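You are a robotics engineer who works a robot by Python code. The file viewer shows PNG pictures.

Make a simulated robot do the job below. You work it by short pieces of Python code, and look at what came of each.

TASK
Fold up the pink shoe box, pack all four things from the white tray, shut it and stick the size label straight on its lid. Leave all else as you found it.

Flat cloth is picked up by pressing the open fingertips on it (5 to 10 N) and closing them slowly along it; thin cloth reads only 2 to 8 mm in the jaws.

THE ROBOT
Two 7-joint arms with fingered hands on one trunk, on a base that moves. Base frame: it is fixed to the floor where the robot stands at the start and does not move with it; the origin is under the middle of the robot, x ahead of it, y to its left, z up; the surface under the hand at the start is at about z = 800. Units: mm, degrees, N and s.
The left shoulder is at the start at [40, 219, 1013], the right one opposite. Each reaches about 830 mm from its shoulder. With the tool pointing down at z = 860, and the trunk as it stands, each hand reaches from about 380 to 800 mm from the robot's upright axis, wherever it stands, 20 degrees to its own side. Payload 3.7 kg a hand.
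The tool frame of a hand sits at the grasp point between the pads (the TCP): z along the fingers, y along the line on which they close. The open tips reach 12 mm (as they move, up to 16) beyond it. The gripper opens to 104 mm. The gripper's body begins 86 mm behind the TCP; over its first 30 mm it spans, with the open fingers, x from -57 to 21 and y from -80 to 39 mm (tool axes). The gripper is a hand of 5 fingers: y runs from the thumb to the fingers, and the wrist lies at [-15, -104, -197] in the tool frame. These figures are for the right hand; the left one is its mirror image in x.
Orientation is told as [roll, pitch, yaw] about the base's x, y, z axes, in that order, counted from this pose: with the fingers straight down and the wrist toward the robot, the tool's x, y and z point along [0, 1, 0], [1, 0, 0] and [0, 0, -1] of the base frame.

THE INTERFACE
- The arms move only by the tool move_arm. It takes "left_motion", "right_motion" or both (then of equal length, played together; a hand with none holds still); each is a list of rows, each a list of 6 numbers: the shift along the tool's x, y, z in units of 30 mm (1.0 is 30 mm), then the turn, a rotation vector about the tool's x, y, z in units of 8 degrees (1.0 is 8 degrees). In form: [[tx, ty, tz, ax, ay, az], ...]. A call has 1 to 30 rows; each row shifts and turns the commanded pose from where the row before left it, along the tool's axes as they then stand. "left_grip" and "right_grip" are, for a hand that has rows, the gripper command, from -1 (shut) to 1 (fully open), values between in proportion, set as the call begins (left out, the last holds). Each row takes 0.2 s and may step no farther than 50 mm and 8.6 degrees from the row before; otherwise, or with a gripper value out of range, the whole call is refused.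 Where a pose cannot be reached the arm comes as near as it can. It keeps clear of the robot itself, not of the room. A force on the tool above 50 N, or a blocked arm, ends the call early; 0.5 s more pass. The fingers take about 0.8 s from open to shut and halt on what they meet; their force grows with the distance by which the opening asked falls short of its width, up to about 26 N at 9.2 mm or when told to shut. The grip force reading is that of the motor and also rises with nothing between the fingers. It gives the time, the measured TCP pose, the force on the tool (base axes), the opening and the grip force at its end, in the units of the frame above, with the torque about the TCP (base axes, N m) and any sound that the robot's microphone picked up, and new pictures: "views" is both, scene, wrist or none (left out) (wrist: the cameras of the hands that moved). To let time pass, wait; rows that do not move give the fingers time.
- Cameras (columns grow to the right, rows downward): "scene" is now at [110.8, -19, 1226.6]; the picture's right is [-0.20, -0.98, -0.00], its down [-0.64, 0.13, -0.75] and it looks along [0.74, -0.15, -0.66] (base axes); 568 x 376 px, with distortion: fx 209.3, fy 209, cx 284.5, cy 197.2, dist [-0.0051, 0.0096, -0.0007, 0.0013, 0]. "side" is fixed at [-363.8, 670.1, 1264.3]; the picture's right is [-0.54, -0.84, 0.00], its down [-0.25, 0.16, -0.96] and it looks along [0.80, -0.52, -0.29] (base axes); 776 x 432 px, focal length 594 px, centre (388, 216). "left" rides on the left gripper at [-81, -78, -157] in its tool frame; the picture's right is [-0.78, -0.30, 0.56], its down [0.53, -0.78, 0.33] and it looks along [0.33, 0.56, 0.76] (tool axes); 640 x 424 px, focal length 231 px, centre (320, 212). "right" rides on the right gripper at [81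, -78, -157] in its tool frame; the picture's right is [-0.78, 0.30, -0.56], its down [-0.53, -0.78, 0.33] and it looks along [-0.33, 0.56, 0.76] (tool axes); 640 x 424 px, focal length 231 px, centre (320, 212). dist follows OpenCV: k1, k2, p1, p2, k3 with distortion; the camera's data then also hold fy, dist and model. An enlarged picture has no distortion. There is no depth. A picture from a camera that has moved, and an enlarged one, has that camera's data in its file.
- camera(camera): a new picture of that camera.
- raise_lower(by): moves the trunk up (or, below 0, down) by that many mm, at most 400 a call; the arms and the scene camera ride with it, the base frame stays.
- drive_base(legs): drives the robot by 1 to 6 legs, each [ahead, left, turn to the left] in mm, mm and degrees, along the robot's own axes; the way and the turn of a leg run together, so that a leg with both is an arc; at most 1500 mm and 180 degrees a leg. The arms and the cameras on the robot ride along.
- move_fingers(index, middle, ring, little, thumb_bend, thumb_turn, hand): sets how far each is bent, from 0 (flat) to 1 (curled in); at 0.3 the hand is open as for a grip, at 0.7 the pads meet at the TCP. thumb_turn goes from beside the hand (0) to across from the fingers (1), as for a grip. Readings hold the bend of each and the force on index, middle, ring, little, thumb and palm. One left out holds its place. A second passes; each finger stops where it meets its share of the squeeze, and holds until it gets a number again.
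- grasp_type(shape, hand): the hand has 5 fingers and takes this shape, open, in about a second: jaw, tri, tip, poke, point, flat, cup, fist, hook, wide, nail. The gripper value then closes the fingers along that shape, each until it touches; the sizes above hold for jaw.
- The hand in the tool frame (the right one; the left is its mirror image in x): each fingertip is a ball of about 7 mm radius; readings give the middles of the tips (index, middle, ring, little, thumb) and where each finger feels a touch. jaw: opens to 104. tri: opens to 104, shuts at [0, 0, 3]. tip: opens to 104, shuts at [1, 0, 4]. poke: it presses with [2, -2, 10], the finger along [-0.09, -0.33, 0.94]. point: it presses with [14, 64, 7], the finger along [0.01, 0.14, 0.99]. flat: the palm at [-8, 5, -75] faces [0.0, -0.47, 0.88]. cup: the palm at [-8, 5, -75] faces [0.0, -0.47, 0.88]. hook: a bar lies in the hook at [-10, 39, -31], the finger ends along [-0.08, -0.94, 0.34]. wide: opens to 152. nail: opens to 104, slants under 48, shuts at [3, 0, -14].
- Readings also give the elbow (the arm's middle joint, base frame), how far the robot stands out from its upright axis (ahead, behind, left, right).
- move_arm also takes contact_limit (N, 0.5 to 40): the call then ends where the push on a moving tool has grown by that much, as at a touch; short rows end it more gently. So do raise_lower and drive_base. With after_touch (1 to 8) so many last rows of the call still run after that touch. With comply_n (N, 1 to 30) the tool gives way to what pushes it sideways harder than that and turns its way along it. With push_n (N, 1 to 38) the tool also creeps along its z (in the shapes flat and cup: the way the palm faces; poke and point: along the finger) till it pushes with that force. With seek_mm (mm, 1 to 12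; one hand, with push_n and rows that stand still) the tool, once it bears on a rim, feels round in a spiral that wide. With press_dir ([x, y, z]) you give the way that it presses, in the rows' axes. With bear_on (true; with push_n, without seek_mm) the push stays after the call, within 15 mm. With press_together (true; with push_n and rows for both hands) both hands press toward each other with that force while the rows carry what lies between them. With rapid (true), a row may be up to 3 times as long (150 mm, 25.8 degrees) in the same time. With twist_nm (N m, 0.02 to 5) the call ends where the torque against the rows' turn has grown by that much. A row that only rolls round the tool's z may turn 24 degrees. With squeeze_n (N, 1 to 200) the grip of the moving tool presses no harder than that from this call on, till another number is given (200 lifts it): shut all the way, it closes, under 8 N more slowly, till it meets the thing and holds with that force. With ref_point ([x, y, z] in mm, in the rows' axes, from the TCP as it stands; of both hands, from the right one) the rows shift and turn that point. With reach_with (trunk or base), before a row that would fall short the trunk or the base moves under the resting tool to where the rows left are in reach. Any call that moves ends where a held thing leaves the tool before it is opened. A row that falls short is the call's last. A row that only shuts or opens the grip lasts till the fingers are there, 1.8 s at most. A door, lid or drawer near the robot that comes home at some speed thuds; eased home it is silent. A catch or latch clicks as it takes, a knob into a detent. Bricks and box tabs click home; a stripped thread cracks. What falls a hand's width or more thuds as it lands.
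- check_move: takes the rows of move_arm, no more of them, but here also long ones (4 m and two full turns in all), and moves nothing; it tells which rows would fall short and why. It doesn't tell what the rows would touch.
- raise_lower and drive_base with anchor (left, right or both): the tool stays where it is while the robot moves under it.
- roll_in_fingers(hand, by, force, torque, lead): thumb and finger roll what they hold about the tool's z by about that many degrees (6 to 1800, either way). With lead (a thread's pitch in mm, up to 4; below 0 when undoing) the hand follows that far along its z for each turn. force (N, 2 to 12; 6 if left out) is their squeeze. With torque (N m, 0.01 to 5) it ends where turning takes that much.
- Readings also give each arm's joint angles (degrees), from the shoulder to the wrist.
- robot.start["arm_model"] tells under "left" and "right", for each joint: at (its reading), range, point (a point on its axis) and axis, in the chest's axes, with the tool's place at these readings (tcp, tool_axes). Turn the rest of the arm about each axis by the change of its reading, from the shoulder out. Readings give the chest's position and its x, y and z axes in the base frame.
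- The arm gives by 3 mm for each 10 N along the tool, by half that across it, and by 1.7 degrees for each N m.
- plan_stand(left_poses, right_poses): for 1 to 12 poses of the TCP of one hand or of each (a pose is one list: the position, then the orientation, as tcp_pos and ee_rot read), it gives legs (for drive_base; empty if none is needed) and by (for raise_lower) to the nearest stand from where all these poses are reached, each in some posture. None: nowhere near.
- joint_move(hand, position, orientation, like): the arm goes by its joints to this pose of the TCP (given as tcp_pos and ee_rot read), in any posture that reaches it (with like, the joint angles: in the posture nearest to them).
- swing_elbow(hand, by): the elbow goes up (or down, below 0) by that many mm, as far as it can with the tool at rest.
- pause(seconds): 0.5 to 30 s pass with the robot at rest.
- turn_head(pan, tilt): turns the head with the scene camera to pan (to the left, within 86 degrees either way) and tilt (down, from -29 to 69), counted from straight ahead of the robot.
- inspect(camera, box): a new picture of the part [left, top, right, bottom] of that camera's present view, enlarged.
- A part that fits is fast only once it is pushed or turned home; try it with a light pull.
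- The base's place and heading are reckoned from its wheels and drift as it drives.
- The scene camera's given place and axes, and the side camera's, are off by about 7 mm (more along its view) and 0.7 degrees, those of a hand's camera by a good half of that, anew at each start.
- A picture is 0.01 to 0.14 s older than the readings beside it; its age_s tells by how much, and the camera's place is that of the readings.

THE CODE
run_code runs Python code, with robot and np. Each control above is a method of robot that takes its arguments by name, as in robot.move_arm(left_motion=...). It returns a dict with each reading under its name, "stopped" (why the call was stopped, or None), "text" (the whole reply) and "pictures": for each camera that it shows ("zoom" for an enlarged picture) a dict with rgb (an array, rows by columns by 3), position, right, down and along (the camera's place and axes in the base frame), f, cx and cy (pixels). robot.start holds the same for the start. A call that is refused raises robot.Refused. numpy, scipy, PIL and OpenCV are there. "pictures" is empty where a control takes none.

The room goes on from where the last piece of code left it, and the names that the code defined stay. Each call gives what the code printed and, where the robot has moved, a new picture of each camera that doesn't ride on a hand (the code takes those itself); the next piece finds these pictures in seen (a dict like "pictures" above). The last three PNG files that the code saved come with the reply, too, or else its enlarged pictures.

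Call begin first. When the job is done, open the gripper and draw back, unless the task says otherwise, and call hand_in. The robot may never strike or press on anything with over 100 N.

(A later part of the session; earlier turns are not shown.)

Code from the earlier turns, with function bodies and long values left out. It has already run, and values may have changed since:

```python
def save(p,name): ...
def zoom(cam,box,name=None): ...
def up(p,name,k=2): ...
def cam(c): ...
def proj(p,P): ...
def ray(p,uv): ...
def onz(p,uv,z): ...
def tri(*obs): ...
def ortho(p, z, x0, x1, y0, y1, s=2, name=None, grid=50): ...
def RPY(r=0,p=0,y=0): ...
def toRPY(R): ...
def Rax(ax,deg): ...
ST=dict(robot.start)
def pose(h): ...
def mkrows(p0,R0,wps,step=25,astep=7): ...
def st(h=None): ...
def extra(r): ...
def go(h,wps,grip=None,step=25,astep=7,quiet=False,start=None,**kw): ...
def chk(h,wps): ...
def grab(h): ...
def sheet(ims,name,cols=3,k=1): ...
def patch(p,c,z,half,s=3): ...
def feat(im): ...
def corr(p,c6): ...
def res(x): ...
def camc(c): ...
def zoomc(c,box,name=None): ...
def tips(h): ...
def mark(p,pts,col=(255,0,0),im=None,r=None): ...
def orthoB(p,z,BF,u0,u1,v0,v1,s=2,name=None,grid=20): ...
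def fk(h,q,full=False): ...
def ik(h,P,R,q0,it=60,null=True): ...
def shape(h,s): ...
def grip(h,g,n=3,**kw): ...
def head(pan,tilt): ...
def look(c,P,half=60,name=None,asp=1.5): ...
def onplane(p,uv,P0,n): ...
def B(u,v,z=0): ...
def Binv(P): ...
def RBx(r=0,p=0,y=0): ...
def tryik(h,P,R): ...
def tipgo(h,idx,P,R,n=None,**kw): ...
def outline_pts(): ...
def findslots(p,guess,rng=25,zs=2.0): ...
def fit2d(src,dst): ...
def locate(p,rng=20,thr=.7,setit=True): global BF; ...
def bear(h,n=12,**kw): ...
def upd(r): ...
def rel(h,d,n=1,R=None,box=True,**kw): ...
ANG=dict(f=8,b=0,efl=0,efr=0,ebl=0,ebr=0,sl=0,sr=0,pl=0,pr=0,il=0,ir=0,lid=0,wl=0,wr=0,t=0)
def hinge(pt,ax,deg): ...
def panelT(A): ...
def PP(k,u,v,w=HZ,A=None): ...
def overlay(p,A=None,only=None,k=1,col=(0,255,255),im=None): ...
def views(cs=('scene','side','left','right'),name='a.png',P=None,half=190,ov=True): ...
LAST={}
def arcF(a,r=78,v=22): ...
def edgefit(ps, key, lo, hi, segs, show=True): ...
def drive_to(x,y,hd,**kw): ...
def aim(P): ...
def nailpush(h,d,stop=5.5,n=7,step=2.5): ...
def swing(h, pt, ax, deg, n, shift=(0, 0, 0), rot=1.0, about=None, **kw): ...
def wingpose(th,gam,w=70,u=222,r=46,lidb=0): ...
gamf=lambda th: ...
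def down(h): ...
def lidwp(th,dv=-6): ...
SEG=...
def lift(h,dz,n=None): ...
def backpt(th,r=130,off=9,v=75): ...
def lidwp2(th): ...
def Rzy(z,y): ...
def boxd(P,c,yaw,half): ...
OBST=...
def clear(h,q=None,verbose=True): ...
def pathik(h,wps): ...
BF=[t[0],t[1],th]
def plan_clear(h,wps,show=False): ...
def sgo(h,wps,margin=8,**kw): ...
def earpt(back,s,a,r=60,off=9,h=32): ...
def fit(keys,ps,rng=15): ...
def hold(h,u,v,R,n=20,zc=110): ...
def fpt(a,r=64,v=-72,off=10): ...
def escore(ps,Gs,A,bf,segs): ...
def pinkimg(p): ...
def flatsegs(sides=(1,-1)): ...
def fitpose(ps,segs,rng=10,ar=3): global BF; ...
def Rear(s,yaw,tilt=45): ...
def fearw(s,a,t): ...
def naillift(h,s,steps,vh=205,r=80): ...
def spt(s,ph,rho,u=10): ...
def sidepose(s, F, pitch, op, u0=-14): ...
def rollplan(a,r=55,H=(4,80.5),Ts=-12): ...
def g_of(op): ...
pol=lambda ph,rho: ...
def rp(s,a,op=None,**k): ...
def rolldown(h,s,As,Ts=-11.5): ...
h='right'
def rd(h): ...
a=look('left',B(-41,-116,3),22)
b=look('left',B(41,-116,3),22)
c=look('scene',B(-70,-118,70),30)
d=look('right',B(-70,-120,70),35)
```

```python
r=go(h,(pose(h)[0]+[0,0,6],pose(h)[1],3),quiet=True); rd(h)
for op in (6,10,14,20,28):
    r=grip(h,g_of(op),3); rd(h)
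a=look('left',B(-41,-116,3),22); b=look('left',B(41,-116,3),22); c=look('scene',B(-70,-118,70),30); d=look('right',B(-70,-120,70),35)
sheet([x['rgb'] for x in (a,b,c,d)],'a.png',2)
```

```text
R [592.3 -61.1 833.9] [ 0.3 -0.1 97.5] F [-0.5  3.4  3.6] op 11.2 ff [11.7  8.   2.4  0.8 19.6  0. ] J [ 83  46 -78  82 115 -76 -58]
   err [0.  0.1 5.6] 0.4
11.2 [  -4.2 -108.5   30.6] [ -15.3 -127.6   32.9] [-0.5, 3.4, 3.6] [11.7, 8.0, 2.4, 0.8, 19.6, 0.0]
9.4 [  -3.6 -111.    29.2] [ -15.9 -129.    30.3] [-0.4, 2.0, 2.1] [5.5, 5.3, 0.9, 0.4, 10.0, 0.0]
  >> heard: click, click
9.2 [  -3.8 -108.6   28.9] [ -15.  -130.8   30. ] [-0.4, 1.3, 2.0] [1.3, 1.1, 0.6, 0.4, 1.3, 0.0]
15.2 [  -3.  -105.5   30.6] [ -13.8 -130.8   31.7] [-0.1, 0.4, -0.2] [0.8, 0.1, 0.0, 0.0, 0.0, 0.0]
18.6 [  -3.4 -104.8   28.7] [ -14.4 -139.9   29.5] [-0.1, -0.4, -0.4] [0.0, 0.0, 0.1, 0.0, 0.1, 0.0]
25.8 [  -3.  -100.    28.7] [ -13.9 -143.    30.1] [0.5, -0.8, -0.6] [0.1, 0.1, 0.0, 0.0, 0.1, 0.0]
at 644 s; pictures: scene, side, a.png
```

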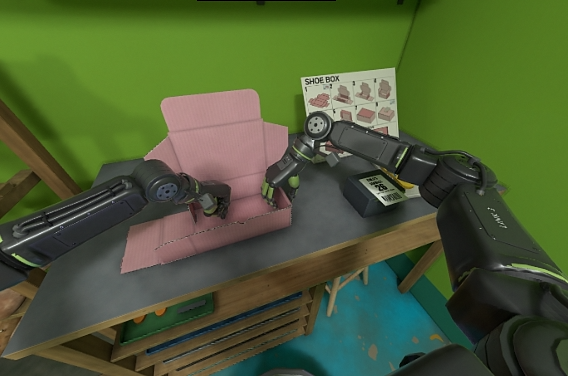

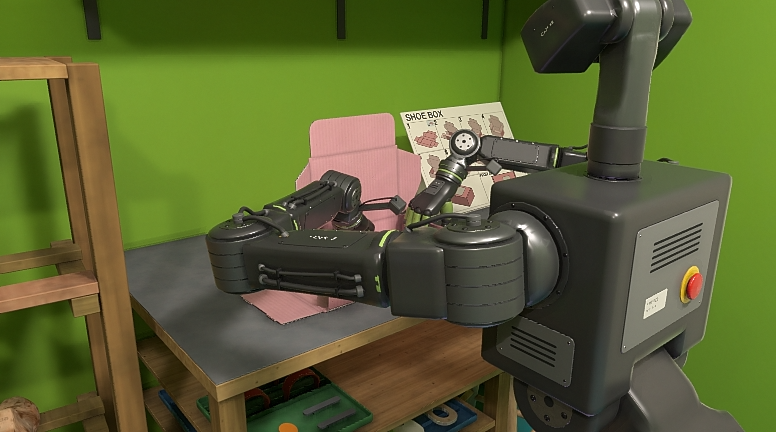

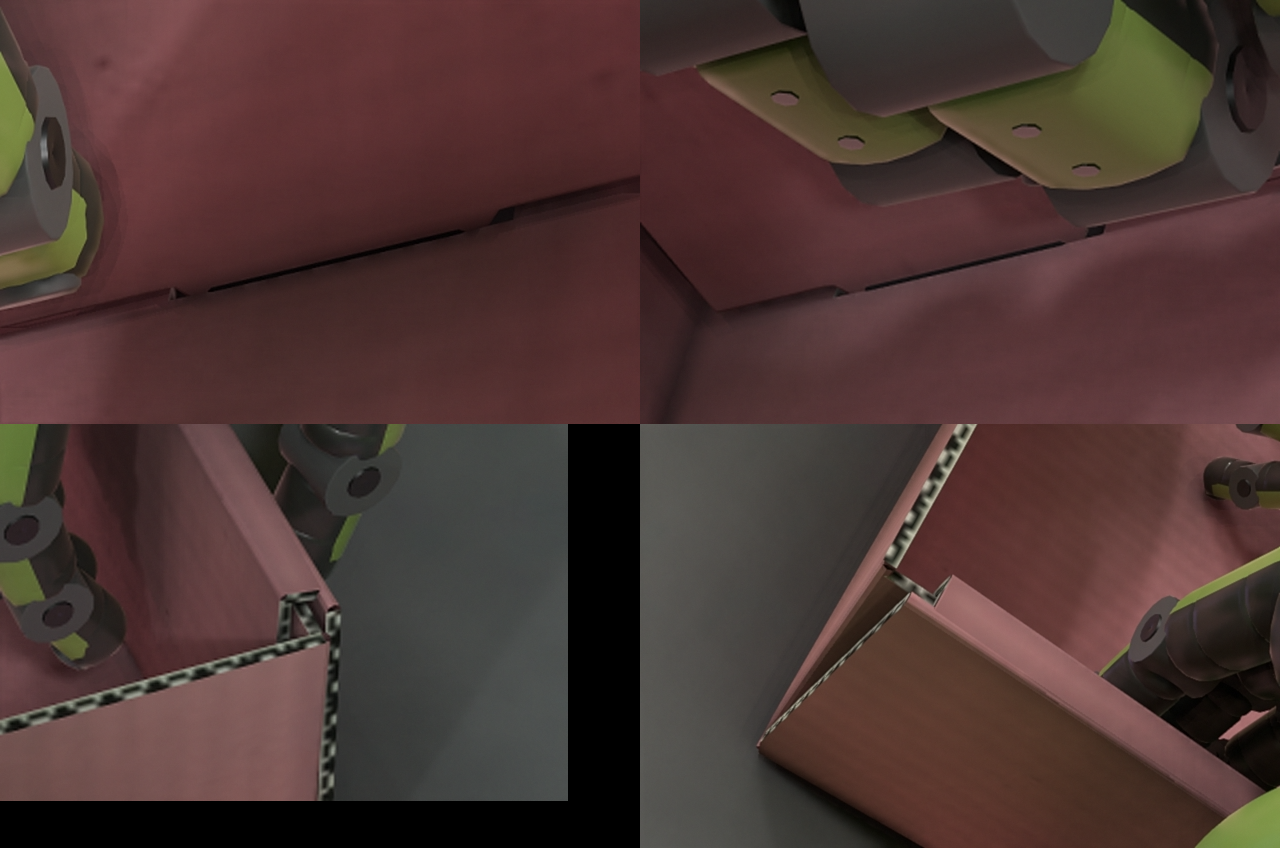

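```python
grip('right',g_of(45),2)
p,R=pose('right'); go('right',(p+[0,0,110],R),quiet=True)
lift('left',130)
st()
ANG.update(sr=90,pr=90,ir=90)
views(P=B(0,30,60),half=200)
```

```text
L [605.7 104.  817.4] [  0.  -3. -43.] F [0.  0.3 0.1] op 0.0 ff [0.  0.1 0.  0.  0.  0. ] J [ 83  26 -83  91  72 -55  17]
   err [ 1.3 -1.4 13.3] 0.4
L [608.2 102.4 938.8] [ -0.4  -3.3 -43.1] F [ 0.  -0.1  0.7] op 0.0 ff [0.1 0.  0.1 0.1 0.  0.1] J [ 94  24 -75  87  83 -67  15]
R [593.6 -65.1 941.1] [ 0.4  0.  97.6] F [-0.1 -1.  -0.2] op 41.5 ff [0.  0.  0.  0.1 0.  0. ] J [ 93  43 -72  78 118 -87 -51]
at 650 s; pictures: scene, side, a.png
```

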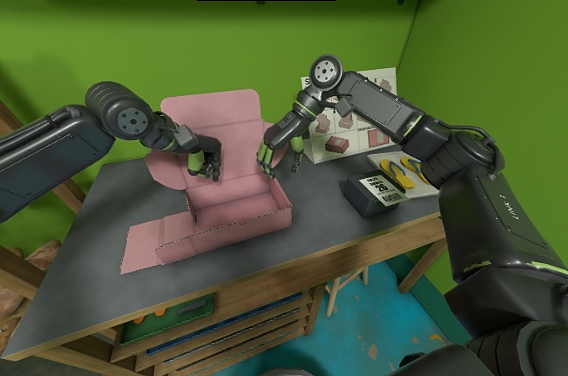

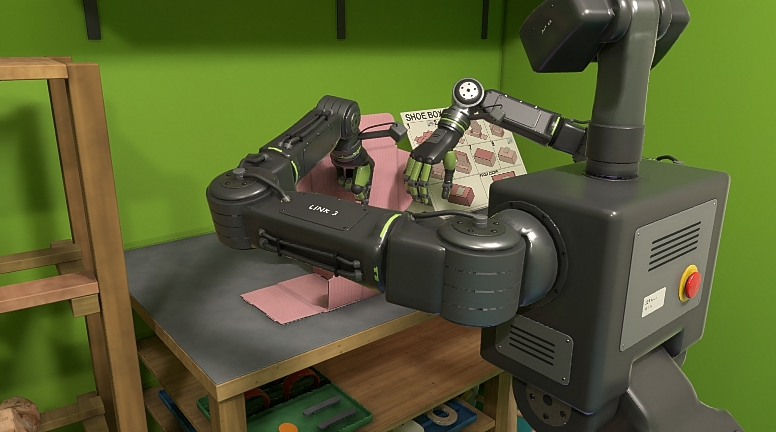

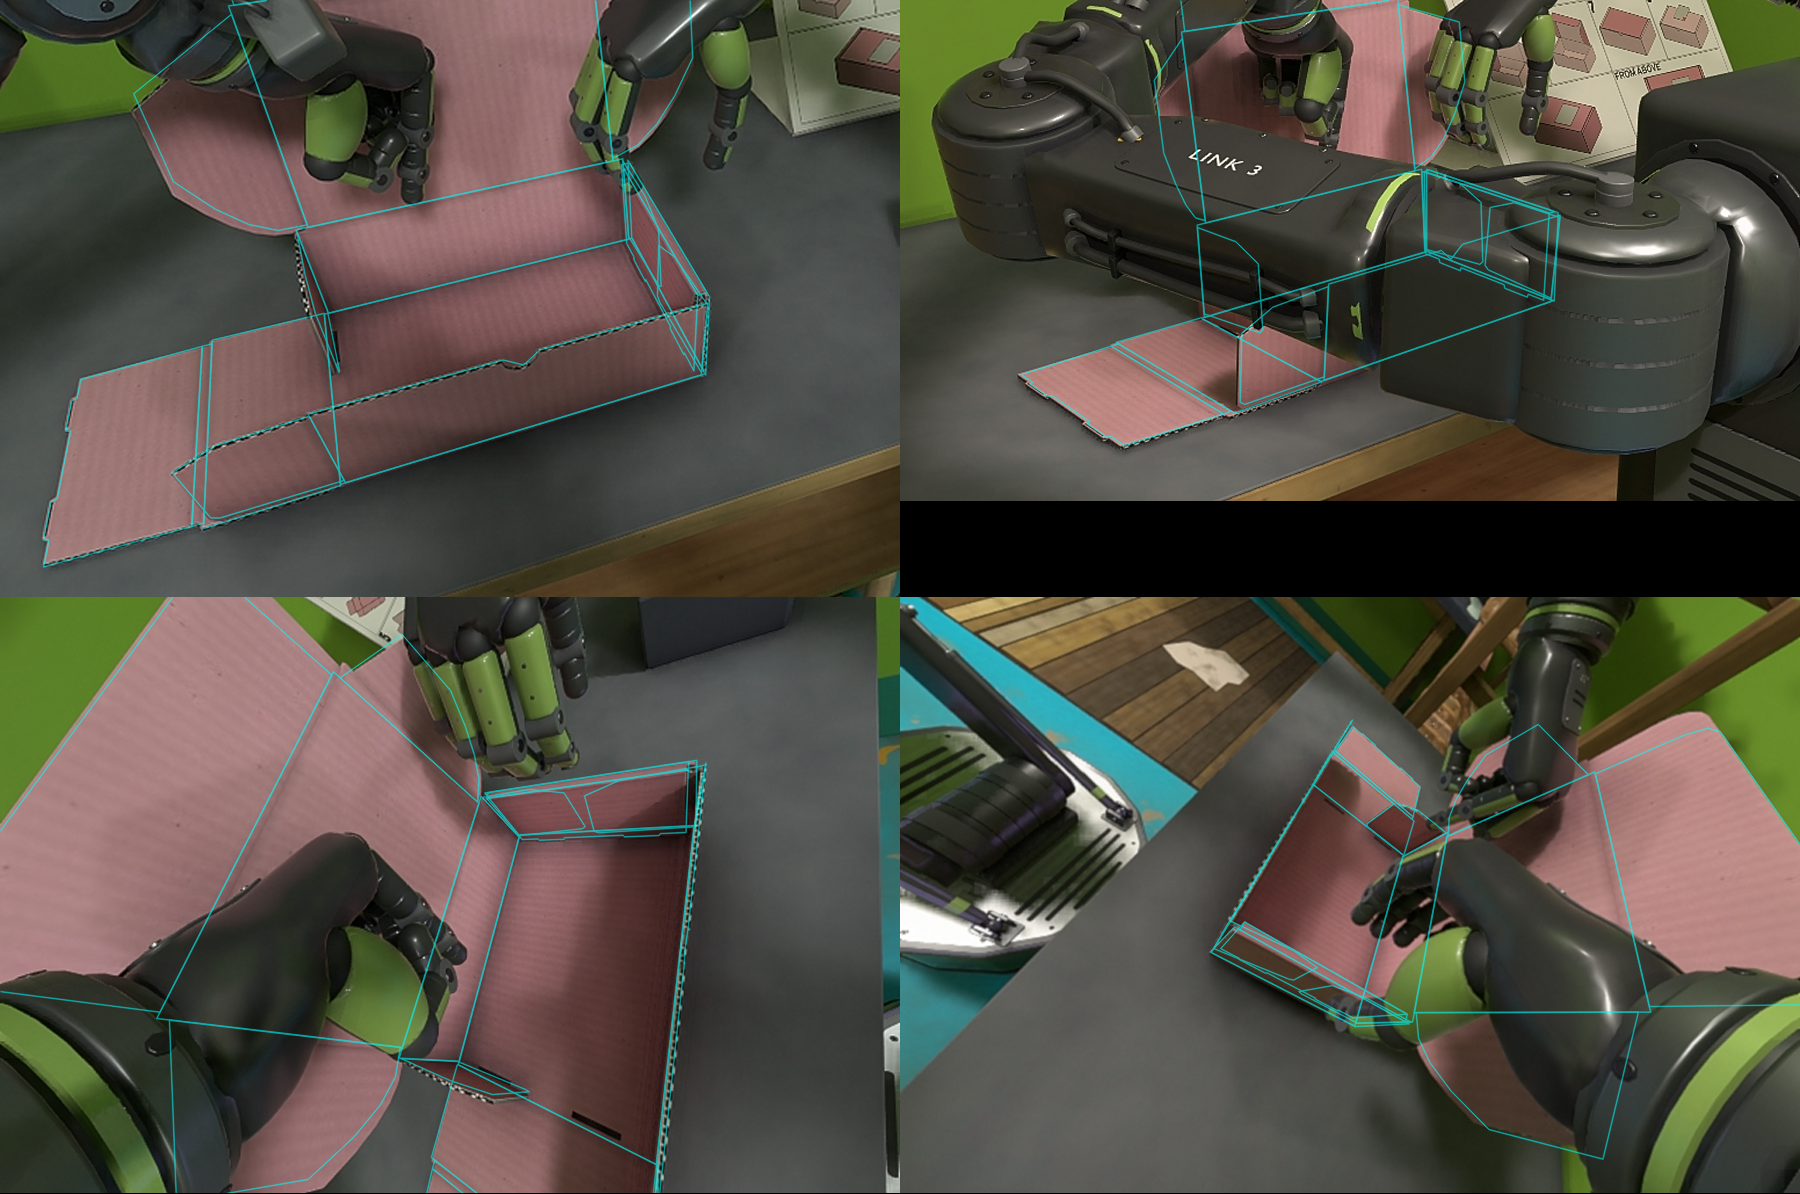

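```python
print(OBST); print(SEG['wl'] if isinstance(SEG,dict) else SEG[:3]); print(Binv(np.array([69.3,47.8,800])))
```

```text
{'rack': ([720, 1090, 615], 6, [215, 525, 615]), 'table': ([748, -130, 400], 6, [308, 640, 401]), 'shelf': ([850, 0, 1420], 6, [205, 900, 28]), 'wall': ([1250, 0, 1000], 6, [200, 2000, 1000]), 'rwall': ([700, -990, 1000], 6, [1000, 200, 1000]), 'disp': ([np.float64(552.1756250879606), np.float64(-330.9412328567828), 837], 6.5, [68, 60, 37]), 'card': ([915, -445, 950], 6, [95, 215, 150])}
[('wl', ((227, 182), (282, 182))), ('wl', ((200, 166), (227, 182))), ('wl', ((282, 182), (306, 112)))]
[-519.2   55.4   -1. ]
at 650 s; pictures: none, as the robot has not moved
```

```python
import contextlib
@contextlib.contextmanager
def standing(x,y,hd,dz=0):
    c0,a0=ST['chest position'],ST['chest axes']
    ST['chest position']=[x,y,c0[2]+dz]; ST['chest axes']=Rax('z',hd).T.tolist()
    try: yield
    finally: ST['chest position'],ST['chest axes']=c0,a0
def chk(h,wps,q=None):
    q=np.array(ST[h+'_joint angles'],float) if q is None else q
    for nm,(P,R) in wps:
        q,e,ea=ik(h,np.array(P),R,q,40,null=True); _,_,pts,_=fk(h,q,True)
        print(' ',nm,q.round().astype(int),round(e,1),round(ea,1),'sh-wr',round(np.linalg.norm(pts[5]-pts[1])),clear(h,q,False))
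tp=np.array(ST['left_fingertips'][0])
L=[('ear-12',fearw(1,-12,tp)[:2]),('ear60',fearw(1,60,tp)[:2]),('ear140',fearw(1,140,tp)[:2]),
   ('nail',(B(10,297-20,8),RBx(0,-6,-84))),('side0',sidepose(1,(-115,165),40,62)),('roll90',rp(1,90,op=61,Ts=-13)),('roll178',rp(1,178))]
Rr=[('hold',(B(18,0,8),RBx(0,-3,50))),('hold40',(B(18,-40,8),RBx(0,-3,50)))]
for u,v in ((-519,55),(-519,-55),(-519,0)):
    c=B(u,v); print(u,v,c)
    with standing(c[0],c[1],7.4): chk('left',L); chk('right',Rr)
```

```text
-519 55 [ 69.5  47.5 801. ]
  ear-12 [  36   44  -52  143    9 -100  123] 26.5 4.1 sh-wr 233 (50, 'wrist', 'table')
  ear60 [ 37  43 -40 131  27 -76 101] 0.0 0.0 sh-wr 291 (68, 'wrist', 'table')
  ear140 [ 45  38 -46 119  47 -62  77] 0.0 0.0 sh-wr 345 (64, 'fore', 'table')
  nail [ 62  44 -47  75 102 -85 -61] 0.0 0.0 sh-wr 510 (30, 'fore', 'rack')
  side0 [ 56  39 -19  70 122 -95 -62] 0.0 0.0 sh-wr 522 (-22, 'fore', 'rack')
  roll90 [ 62  28 -42  84 102 -78 -47] 0.0 0.0 sh-wr 482 (57, 'upper', 'table')
  roll178 [ 74  28 -63  82  94 -82 -40] 0.0 0.0 sh-wr 486 (94, 'wrist', 'table')
  hold [ 74  35 -72  95  72 -60   8] 0.0 0.0 sh-wr 442 (40, 'upper', 'disp')
  hold40 [ 68  39 -63  96  73 -64   1] 0.0 0.0 sh-wr 438 (33, 'fore', 'disp')
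-519 -55 [ 83.7 -61.6 801. ]
  ear-12 [ 39  81 -54 143  20 -67 135] 32.3 4.1 sh-wr 233 (56, 'wrist', 'table')
  ear60 [ 36  71 -41 128  42 -51 101] 0.0 0.0 sh-wr 303 (68, 'wrist', 'table')
  ear140 [ 44  60 -45 118  68 -47  64] 0.0 0.0 sh-wr 350 (68, 'wrist', 'table')
  nail [ 64  49 -45  60 105 -94 -76] 0.0 0.0 sh-wr 548 (30, 'fore', 'rack')
  side0 [  65   45  -24   48  125 -109  -74] 0.0 0.0 sh-wr 574 (-22, 'fore', 'rack')
  roll90 [ 60  39 -37  80 110 -86 -57] 0.0 0.0 sh-wr 492 (82, 'upper', 'table')
  roll178 [ 72  41 -59  83 100 -86 -51] 0.0 0.0 sh-wr 484 (94, 'wrist', 'table')
  hold [ 77  18 -76  87  65 -61  18] 0.0 0.0 sh-wr 472 (26, 'upper', 'disp')
  hold40 [ 71  23 -68  91  64 -65  13] 0.0 0.0 sh-wr 458 (12, 'upper', 'disp')
-519 0 [ 76.6  -7.1 801. ]
  ear-12 [ 35  62 -49 143  16 -85 128] 40.6 5.7 sh-wr 233 (49, 'wrist', 'table')
  ear60 [ 34  56 -37 131  35 -65 100] 0.0 0.0 sh-wr 292 (68, 'wrist', 'table')
  ear140 [ 44  49 -44 119  56 -55  72] 0.0 0.0 sh-wr 343 (68, 'wrist', 'table')
  nail [ 62  47 -46  69 104 -89 -68] 0.0 0.0 sh-wr 526 (30, 'fore', 'rack')
  side0 [  59   43  -20   61  124 -101  -67] 0.0 0.0 sh-wr 546 (-22, 'fore', 'rack')
  roll90 [ 61  34 -39  83 106 -82 -51] 0.0 0.0 sh-wr 484 (68, 'upper', 'table')
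  roll178 [ 73  35 -61  84  97 -84 -45] 0.0 0.0 sh-wr 482 (94, 'wrist', 'table')
  hold [ 75  27 -74  92  68 -60  14] 0.0 0.0 sh-wr 454 (30, 'upper', 'disp')
  hold40 [ 70  31 -66  94  68 -64   8] 0.0 0.0 sh-wr 445 (22, 'upper', 'disp')
at 650 s; pictures: none, as the robot has not moved
```

```python
h='right'; R=RBx(0,0,90)
go(h,[(B(-12,-120,130),R),(B(-12,-120,45),R)],grip=g_of(45),quiet=True,contact_limit=6)
grip(h,g_of(2),4); rd(h)
sgo(h,(B(-12,-210,45),R,12),contact_limit=10); rd(h)
grip(h,g_of(45),3)
c=B(0,-90); BF=[c[0],c[1],BF[2]]
p,R=pose(h); go(h,(p+[0,0,95],R),quiet=True)
p=camc('left'); locate(p); views(P=B(0,30,60),half=200)
```

```text
1.4 [  -1.6 -110.6   41.1] [ -13.1 -127.9   42.1] [-1.0, 0.2, 0.7] [14.0, 7.8, 2.7, 0.6, 25.0, 0.0]
1.8 [  -3.  -201.5   40.9] [ -12.9 -218.4   41.5] [-0.6, -0.1, 0.3] [14.6, 8.3, 2.1, 0.1, 25.0, 0.0]
[([61.6, 109.5], 0.47), ([-54.6, 131.1], 0.24), ([33.6, -125.1], 0.48), ([-36.3, -110.5], 0.34)]
not found
at 664 s; pictures: scene, side, a.png
```

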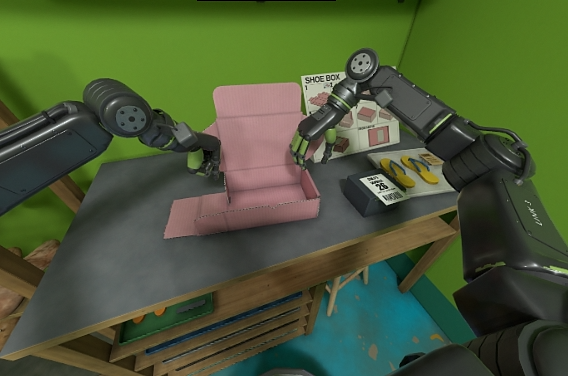

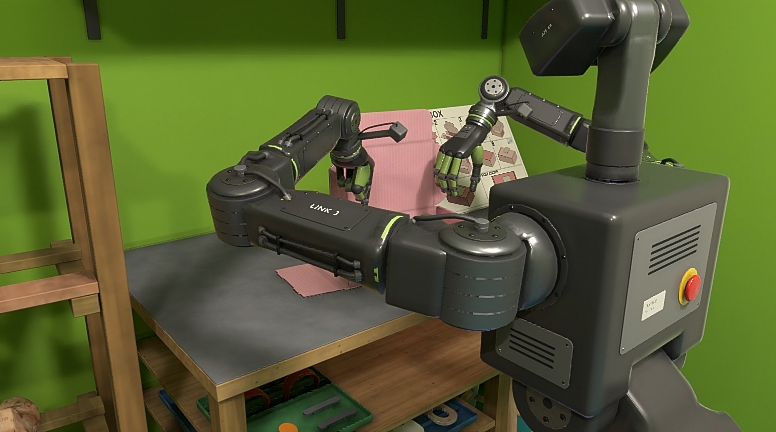

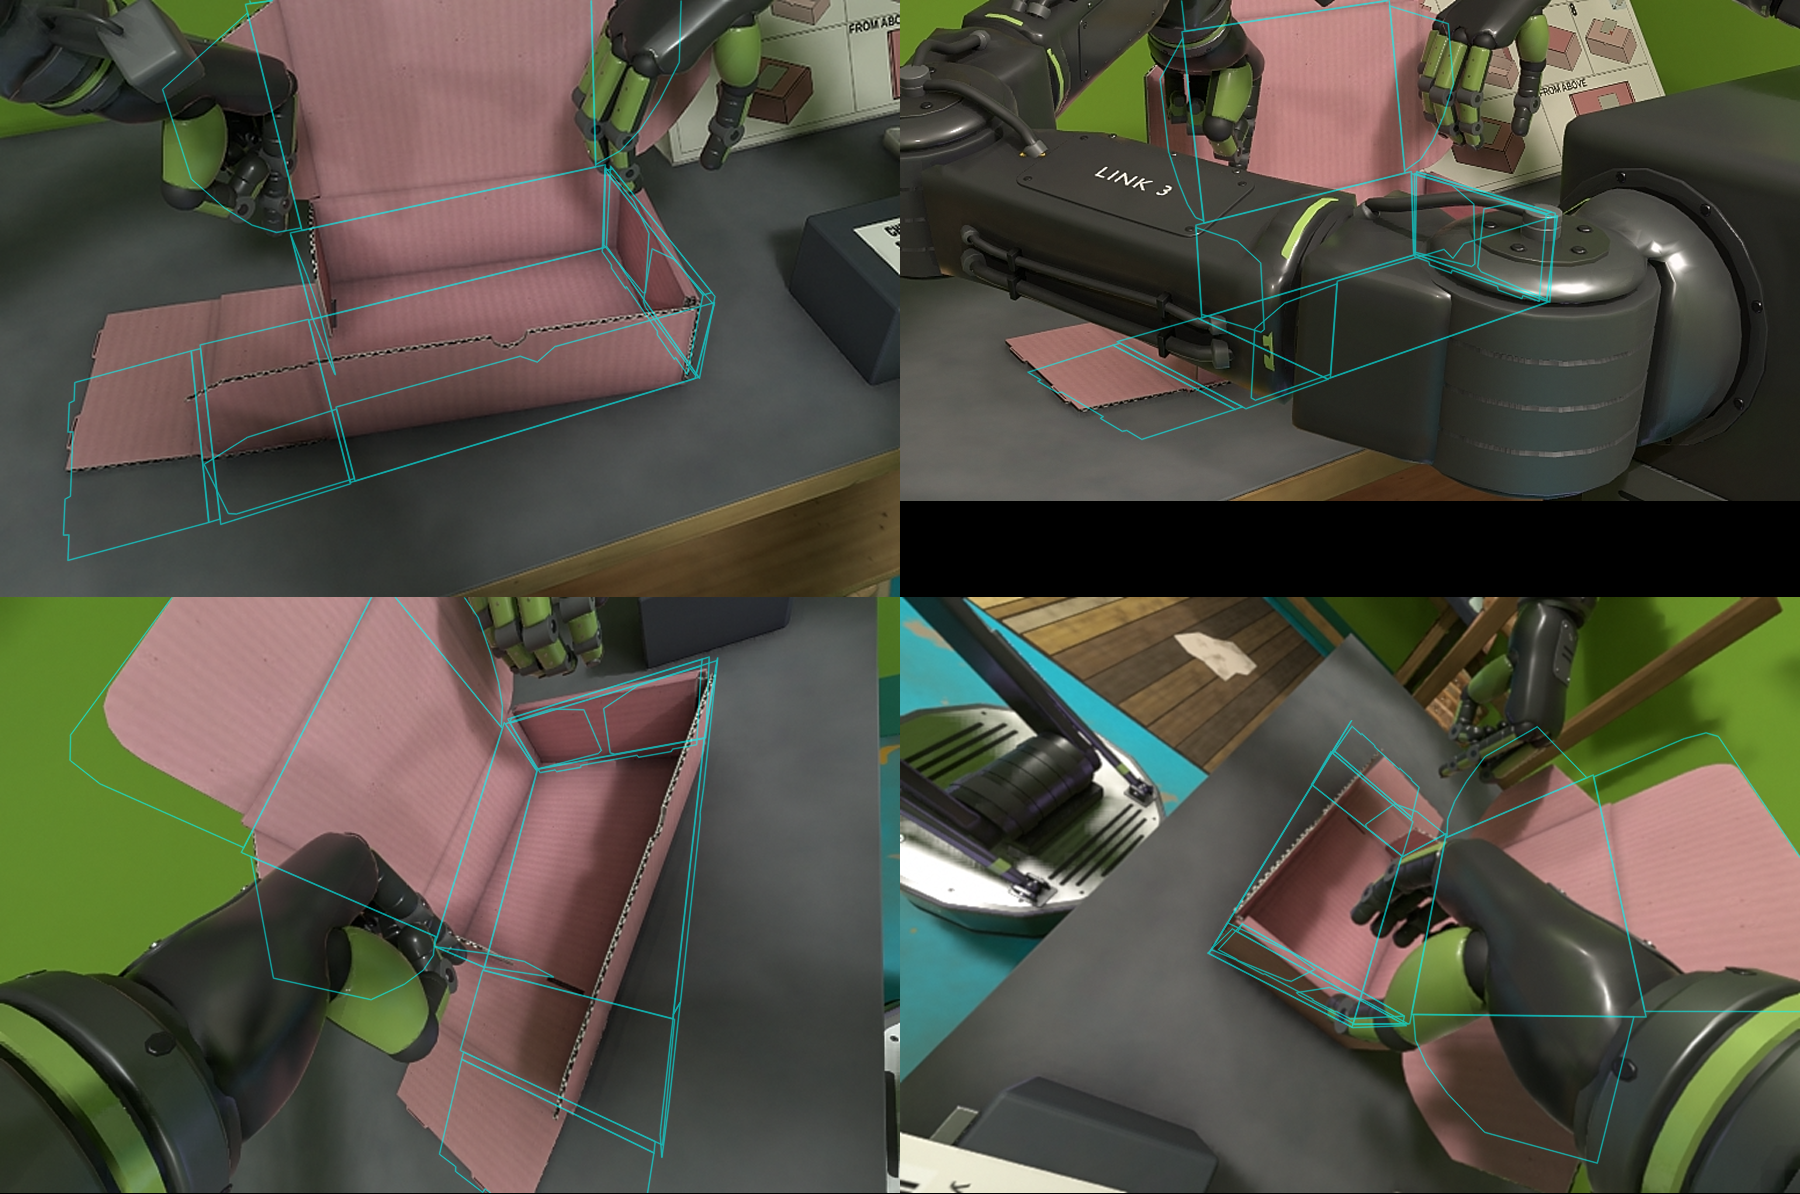

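```python
st()
h='left'; p,R=pose(h); sgo(h,(p+[-70,60,20],R))
aim(B(0,60,40))
print(SEG.keys())
ps=[look('scene',B(0,60,30),170),camc('left')]
c=B(18,-3); BF=[c[0],c[1],BF[2]-8]
fitpose(ps,flatsegs((1,))+SEG['f'],rng=12,ar=4)
fitpose(ps,flatsegs((1,))+SEG['f'],rng=5,ar=2)
views(P=B(0,30,60),half=200)
```

```text
L [608.4 102.5 938.7] [ -0.4  -3.3 -43.1] F [ 0.3  0.1 -1.2] op 0.0 ff [0.1 0.1 0.1 0.  0.1 0. ] J [ 95  24 -77  87  85 -66  15]
R [ 605.  -150.5  941.1] [ 0.   0.1 97.6] F [-0.2  0.4  0. ] op 44.4 ff [0. 0. 0. 0. 0. 0.] J [ 93  50 -71  72 119 -94 -61]
dict_keys(['b', 'lid', 'f', 'wl', 'wr', 'ebl', 'efl', 'ebr', 'efr', 'il', 'sl', 'ir', 'sr'])
BF [624.  -30.9  -1.8] was [621.1 -29.8  -0.6] 296 635
BF [624.  -30.9  -1.8] was [624.  -30.9  -1.8] 635 635
at 666 s; pictures: scene, side, a.png
```

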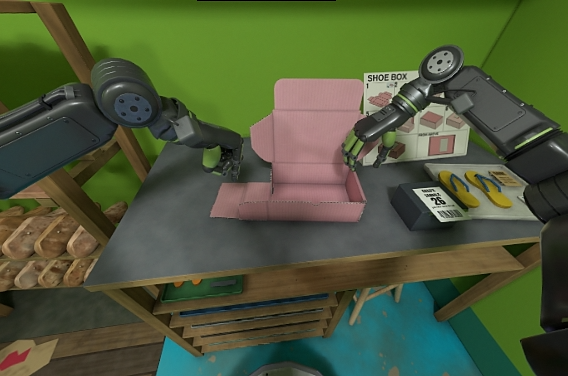

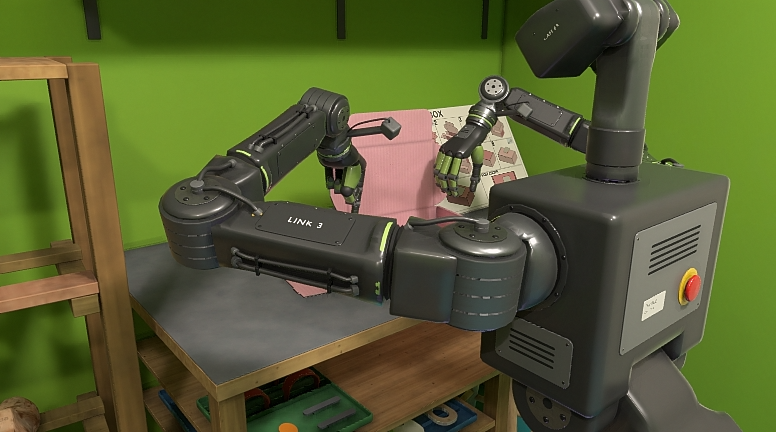

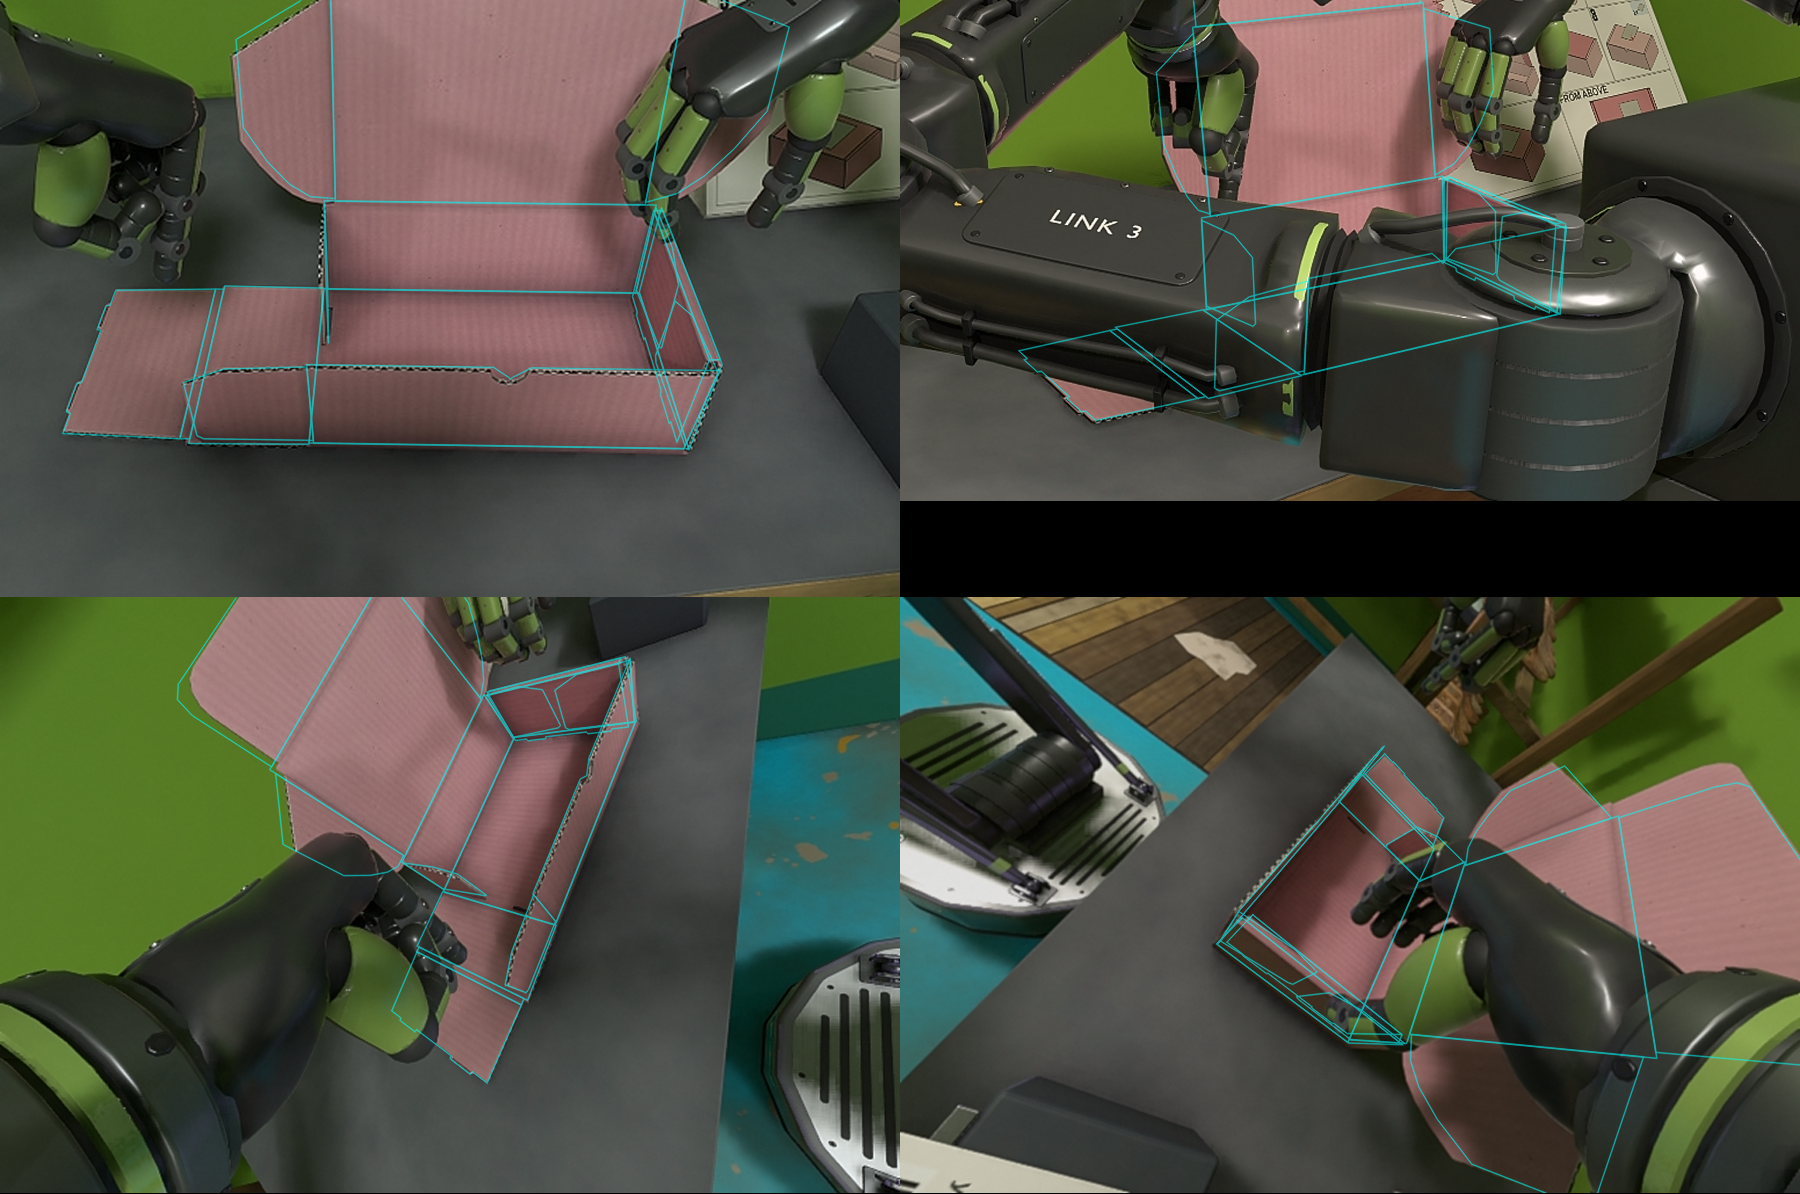

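```python
fit(['wl','lid','ebl','f'],[LAST['scene'],LAST['left']],rng=14)
def LL(): return [('ear-12',fearw(1,-12,tp)[:2]),('ear60',fearw(1,60,tp)[:2]),('ear140',fearw(1,140,tp)[:2]),
   ('nail',(B(10,297-20,8),RBx(0,-6,-84))),('side0',sidepose(1,(-115,165),40,62)),('roll90',rp(1,90,op=61,Ts=-13)),('roll178',rp(1,178))]
Rr=[('hold',(B(18,0,8),RBx(0,-3,50))),('hold40',(B(18,-40,8),RBx(0,-3,50)))]
for x,y,hd in ((69,48,7),(20,20,0),(80,20,0)):
    print(x,y,hd)
    with standing(x,y,hd): chk('left',LL()); chk('right',Rr)
```

```text
{'wl': 52.0, 'lid': 4.0, 'ebl': 91.0, 'f': 84.0}
69 48 7
  ear-12 [ 45  32 -56 133  12 -93 117] 0.0 0.0 sh-wr 282 (55, 'upper', 'table')
  ear60 [ 47  29 -48 115  29 -72  93] 0.0 0.0 sh-wr 362 (41, 'fore', 'table')
  ear140 [ 55  24 -53 102  52 -59  68] 0.0 0.0 sh-wr 417 (28, 'upper', 'table')
  nail [ 73  20 -51  46  96 -89 -72] 0.0 0.0 sh-wr 578 (67, 'wrist', 'table')
  side0 [  73   20  -27   41  113 -101  -73] 0.0 0.0 sh-wr 586 (53, 'fore', 'rack')
  roll90 [ 71   9 -45  57 100 -83 -59] 0.0 0.0 sh-wr 554 (71, 'upper', 'table')
  roll178 [ 79   7 -62  55  92 -85 -54] 0.0 0.0 sh-wr 559 (94, 'wrist', 'table')
  hold [ 72  45 -68  94  75 -60   5] 0.0 0.0 sh-wr 445 (46, 'fore', 'disp')
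  hold40 [ 65  48 -58  95  75 -63  -1] 0.0 0.0 sh-wr 443 (39, 'fore', 'disp')
20 20 0
  ear-12 [ 45  44 -51 130  18 -85 118] 0.0 0.0 sh-wr 297 (62, 'wrist', 'table')
  ear60 [ 47  39 -43 110  34 -66  91] 0.0 0.0 sh-wr 381 (63, 'fore', 'table')
  ear140 [ 54  33 -48  97  58 -56  62] 0.0 0.0 sh-wr 435 (51, 'fore', 'table')
  nail [ 79  21 -43  24  90 -94 -85] 0.0 0.0 sh-wr 605 (67, 'wrist', 'table')
  side0 [  89   20  -17    4   94 -111  -92] 5.5 0.2 sh-wr 611 (53, 'fore', 'rack')
  roll90 [ 169  -22  -12    3   97 -113 -171] 756.2 163.0 sh-wr 611 (343, 'upper', 'table')
  roll178 [ 169  -22  -28    3   81 -100 -171] 769.1 151.9 sh-wr 611 (343, 'upper', 'table')
  hold [ 75  23 -67  70  76 -61  -7] 0.0 0.0 sh-wr 524 (58, 'fore', 'disp')
  hold40 [ 70  26 -58  71  73 -66 -12] 0.0 0.0 sh-wr 519 (44, 'fore', 'disp')
80 20 0
  ear-12 [ 41  47 -52 142  15 -92 123] 0.0 0.0 sh-wr 239 (53, 'upper', 'table')
  ear60 [ 41  44 -42 124  32 -71  98] 0.0 0.0 sh-wr 322 (42, 'upper', 'table')
  ear140 [ 49  38 -48 112  53 -58  72] 0.0 0.0 sh-wr 375 (22, 'upper', 'table')
  nail [ 68  37 -48  61 101 -89 -68] 0.0 0.0 sh-wr 547 (67, 'wrist', 'table')
  side0 [  65   35  -24   55  120 -100  -68] 0.0 0.0 sh-wr 561 (53, 'fore', 'rack')
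  roll90 [ 66  24 -42  73 103 -82 -53] 0.0 0.0 sh-wr 515 (51, 'upper', 'table')
  roll178 [ 76  24 -62  72  95 -85 -47] 0.0 0.0 sh-wr 517 (94, 'wrist', 'table')
  hold [ 74  31 -71  89  72 -60   6] 0.0 0.0 sh-wr 465 (44, 'fore', 'disp')
  hold40 [ 69  35 -62  90  72 -64   0] 0.0 0.0 sh-wr 459 (35, 'fore', 'disp')
at 666 s; pictures: none, as the robot has not moved
```

```python
ANG.update(wl=36,lid=-3,f=85)
h='right'; p,R=pose(h); sgo(h,(p+[-20,0,10],R)); shape(h,'poke')
R=RBx(0,-3,50); t=np.array(ST[h+'_fingertips'][0])
sgo(h,(B(0,-40,140)-R@t,R))
hold(h,14,-30,R)
h='left'; tp=np.array(ST[h+'_fingertips'][0]); R=Rear(1,42)
sgo(h,[(B(-90,205,150)-R@tp,R),(B(-115,195,70)-R@tp,R)])
st(); views(P=B(0,60,60),half=170)
```

```text
>> stopped in row 9 (right hand): the force on the tool changed by as much as was asked; the commanded pose now lies on the row's line, as far along as the tool got
R [637.8 -64.  813.6] [-0.2 -3.  48. ] F [ 1.3 -0.1  0.3] op 0.2 ff [1.4 0.  0.1 0.1 0.  0. ] J [ 84  52 -82  96  84 -53   4]
   err [-0.3  0.2 -7.1] 0.3
R [640.  -62.4 813.4] [-0.4 -3.9 48.3] F [ 2.4  0.5 17.7] op 0.2 ff [17.7  0.   0.   0.   0.   0. ] J [ 83  52 -82  96  84 -52   3]
[ 13.9 -30.8  10.8]
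L [513.7 168.2 870.6] [-45.2  -0.1  40.4] F [-0.4  0.7 -0.3] op 0.0 ff [0.  0.1 0.  0.1 0.  0.1] J [ 78  43 -79 137  31 -89 138]
R [641.6 -60.2 809.9] [-0.3 -3.6 48.4] F [ 4.2  2.7 19.9] op 0.2 ff [19.7  0.   0.   0.1  0.1  0. ] J [ 83  52 -82  96  84 -53   3]
at 681 s; pictures: scene, side, a.png
```

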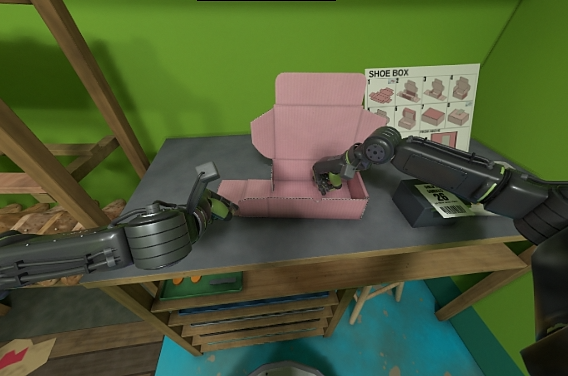

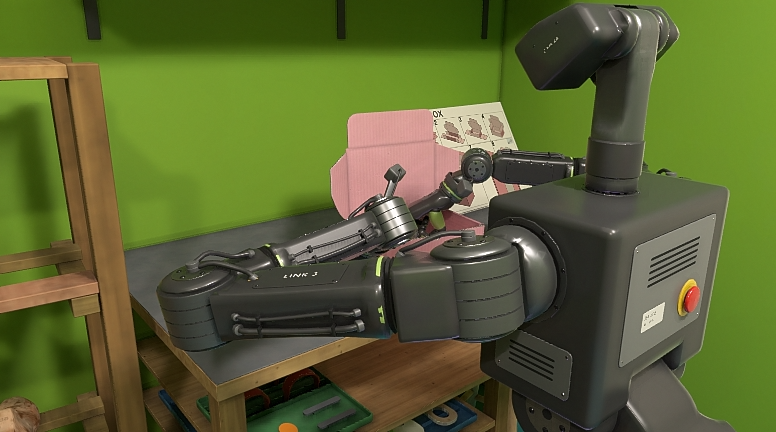

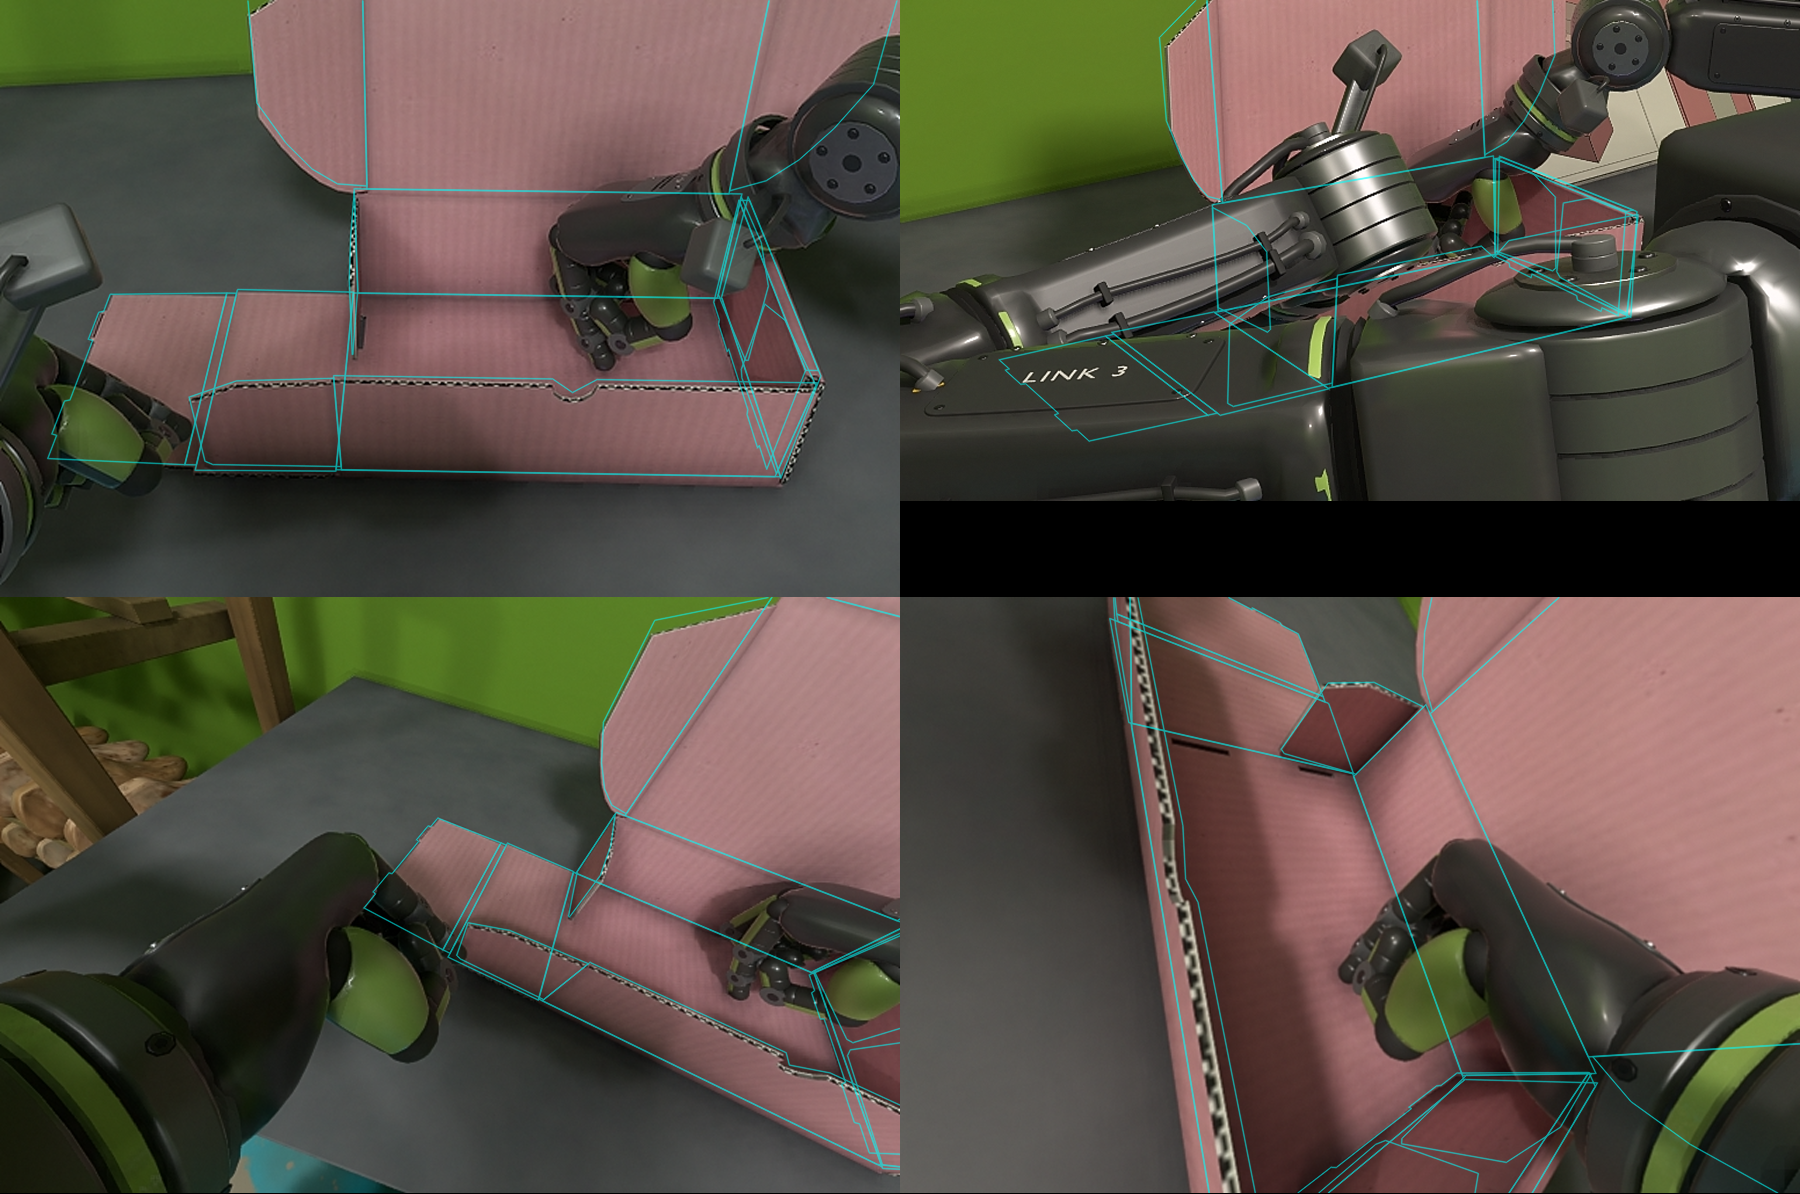

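```python
fitpose([LAST['scene'],LAST['left'],LAST['right']],flatsegs((1,))+SEG['f']+SEG['b'],rng=5,ar=2)
h='left'
sgo(h,[fearw(1,-14,tp)[:2]],contact_limit=4)
for As in ([-6,2,10,18,26,34,42],[50,58,66,74,82,90],[98,106,114,122,130,136,141]):
    r=go(h,[fearw(1,a,tp) for a in As],quiet=True,contact_limit=4); print(As[-1],Binv(tips(h))[0],ST[h+'_force'],ST[h+'_finger forces'])
    if r['stopped']: break
views(P=B(0,60,60),half=170)
```

```text
BF [622.4 -31.5  -2. ] was [624.  -30.9  -1.8] 854 952
42 [-48.3 171.5  37.1] [-0.5, 1.1, -0.2] [1.0, 0.0, 0.1, 0.0, 0.0, 0.0]
90 [-22.7 126.9  39.7] [-0.3, 0.3, -0.1] [0.8, 0.0, 0.1, 0.0, 0.0, 0.1]
141 [-38.5  81.5  38.2] [1.1, 3.3, -0.4] [0.9, 0.3, 0.0, 0.1, 2.8, 0.1]
at 691 s; pictures: scene, side, a.png
```

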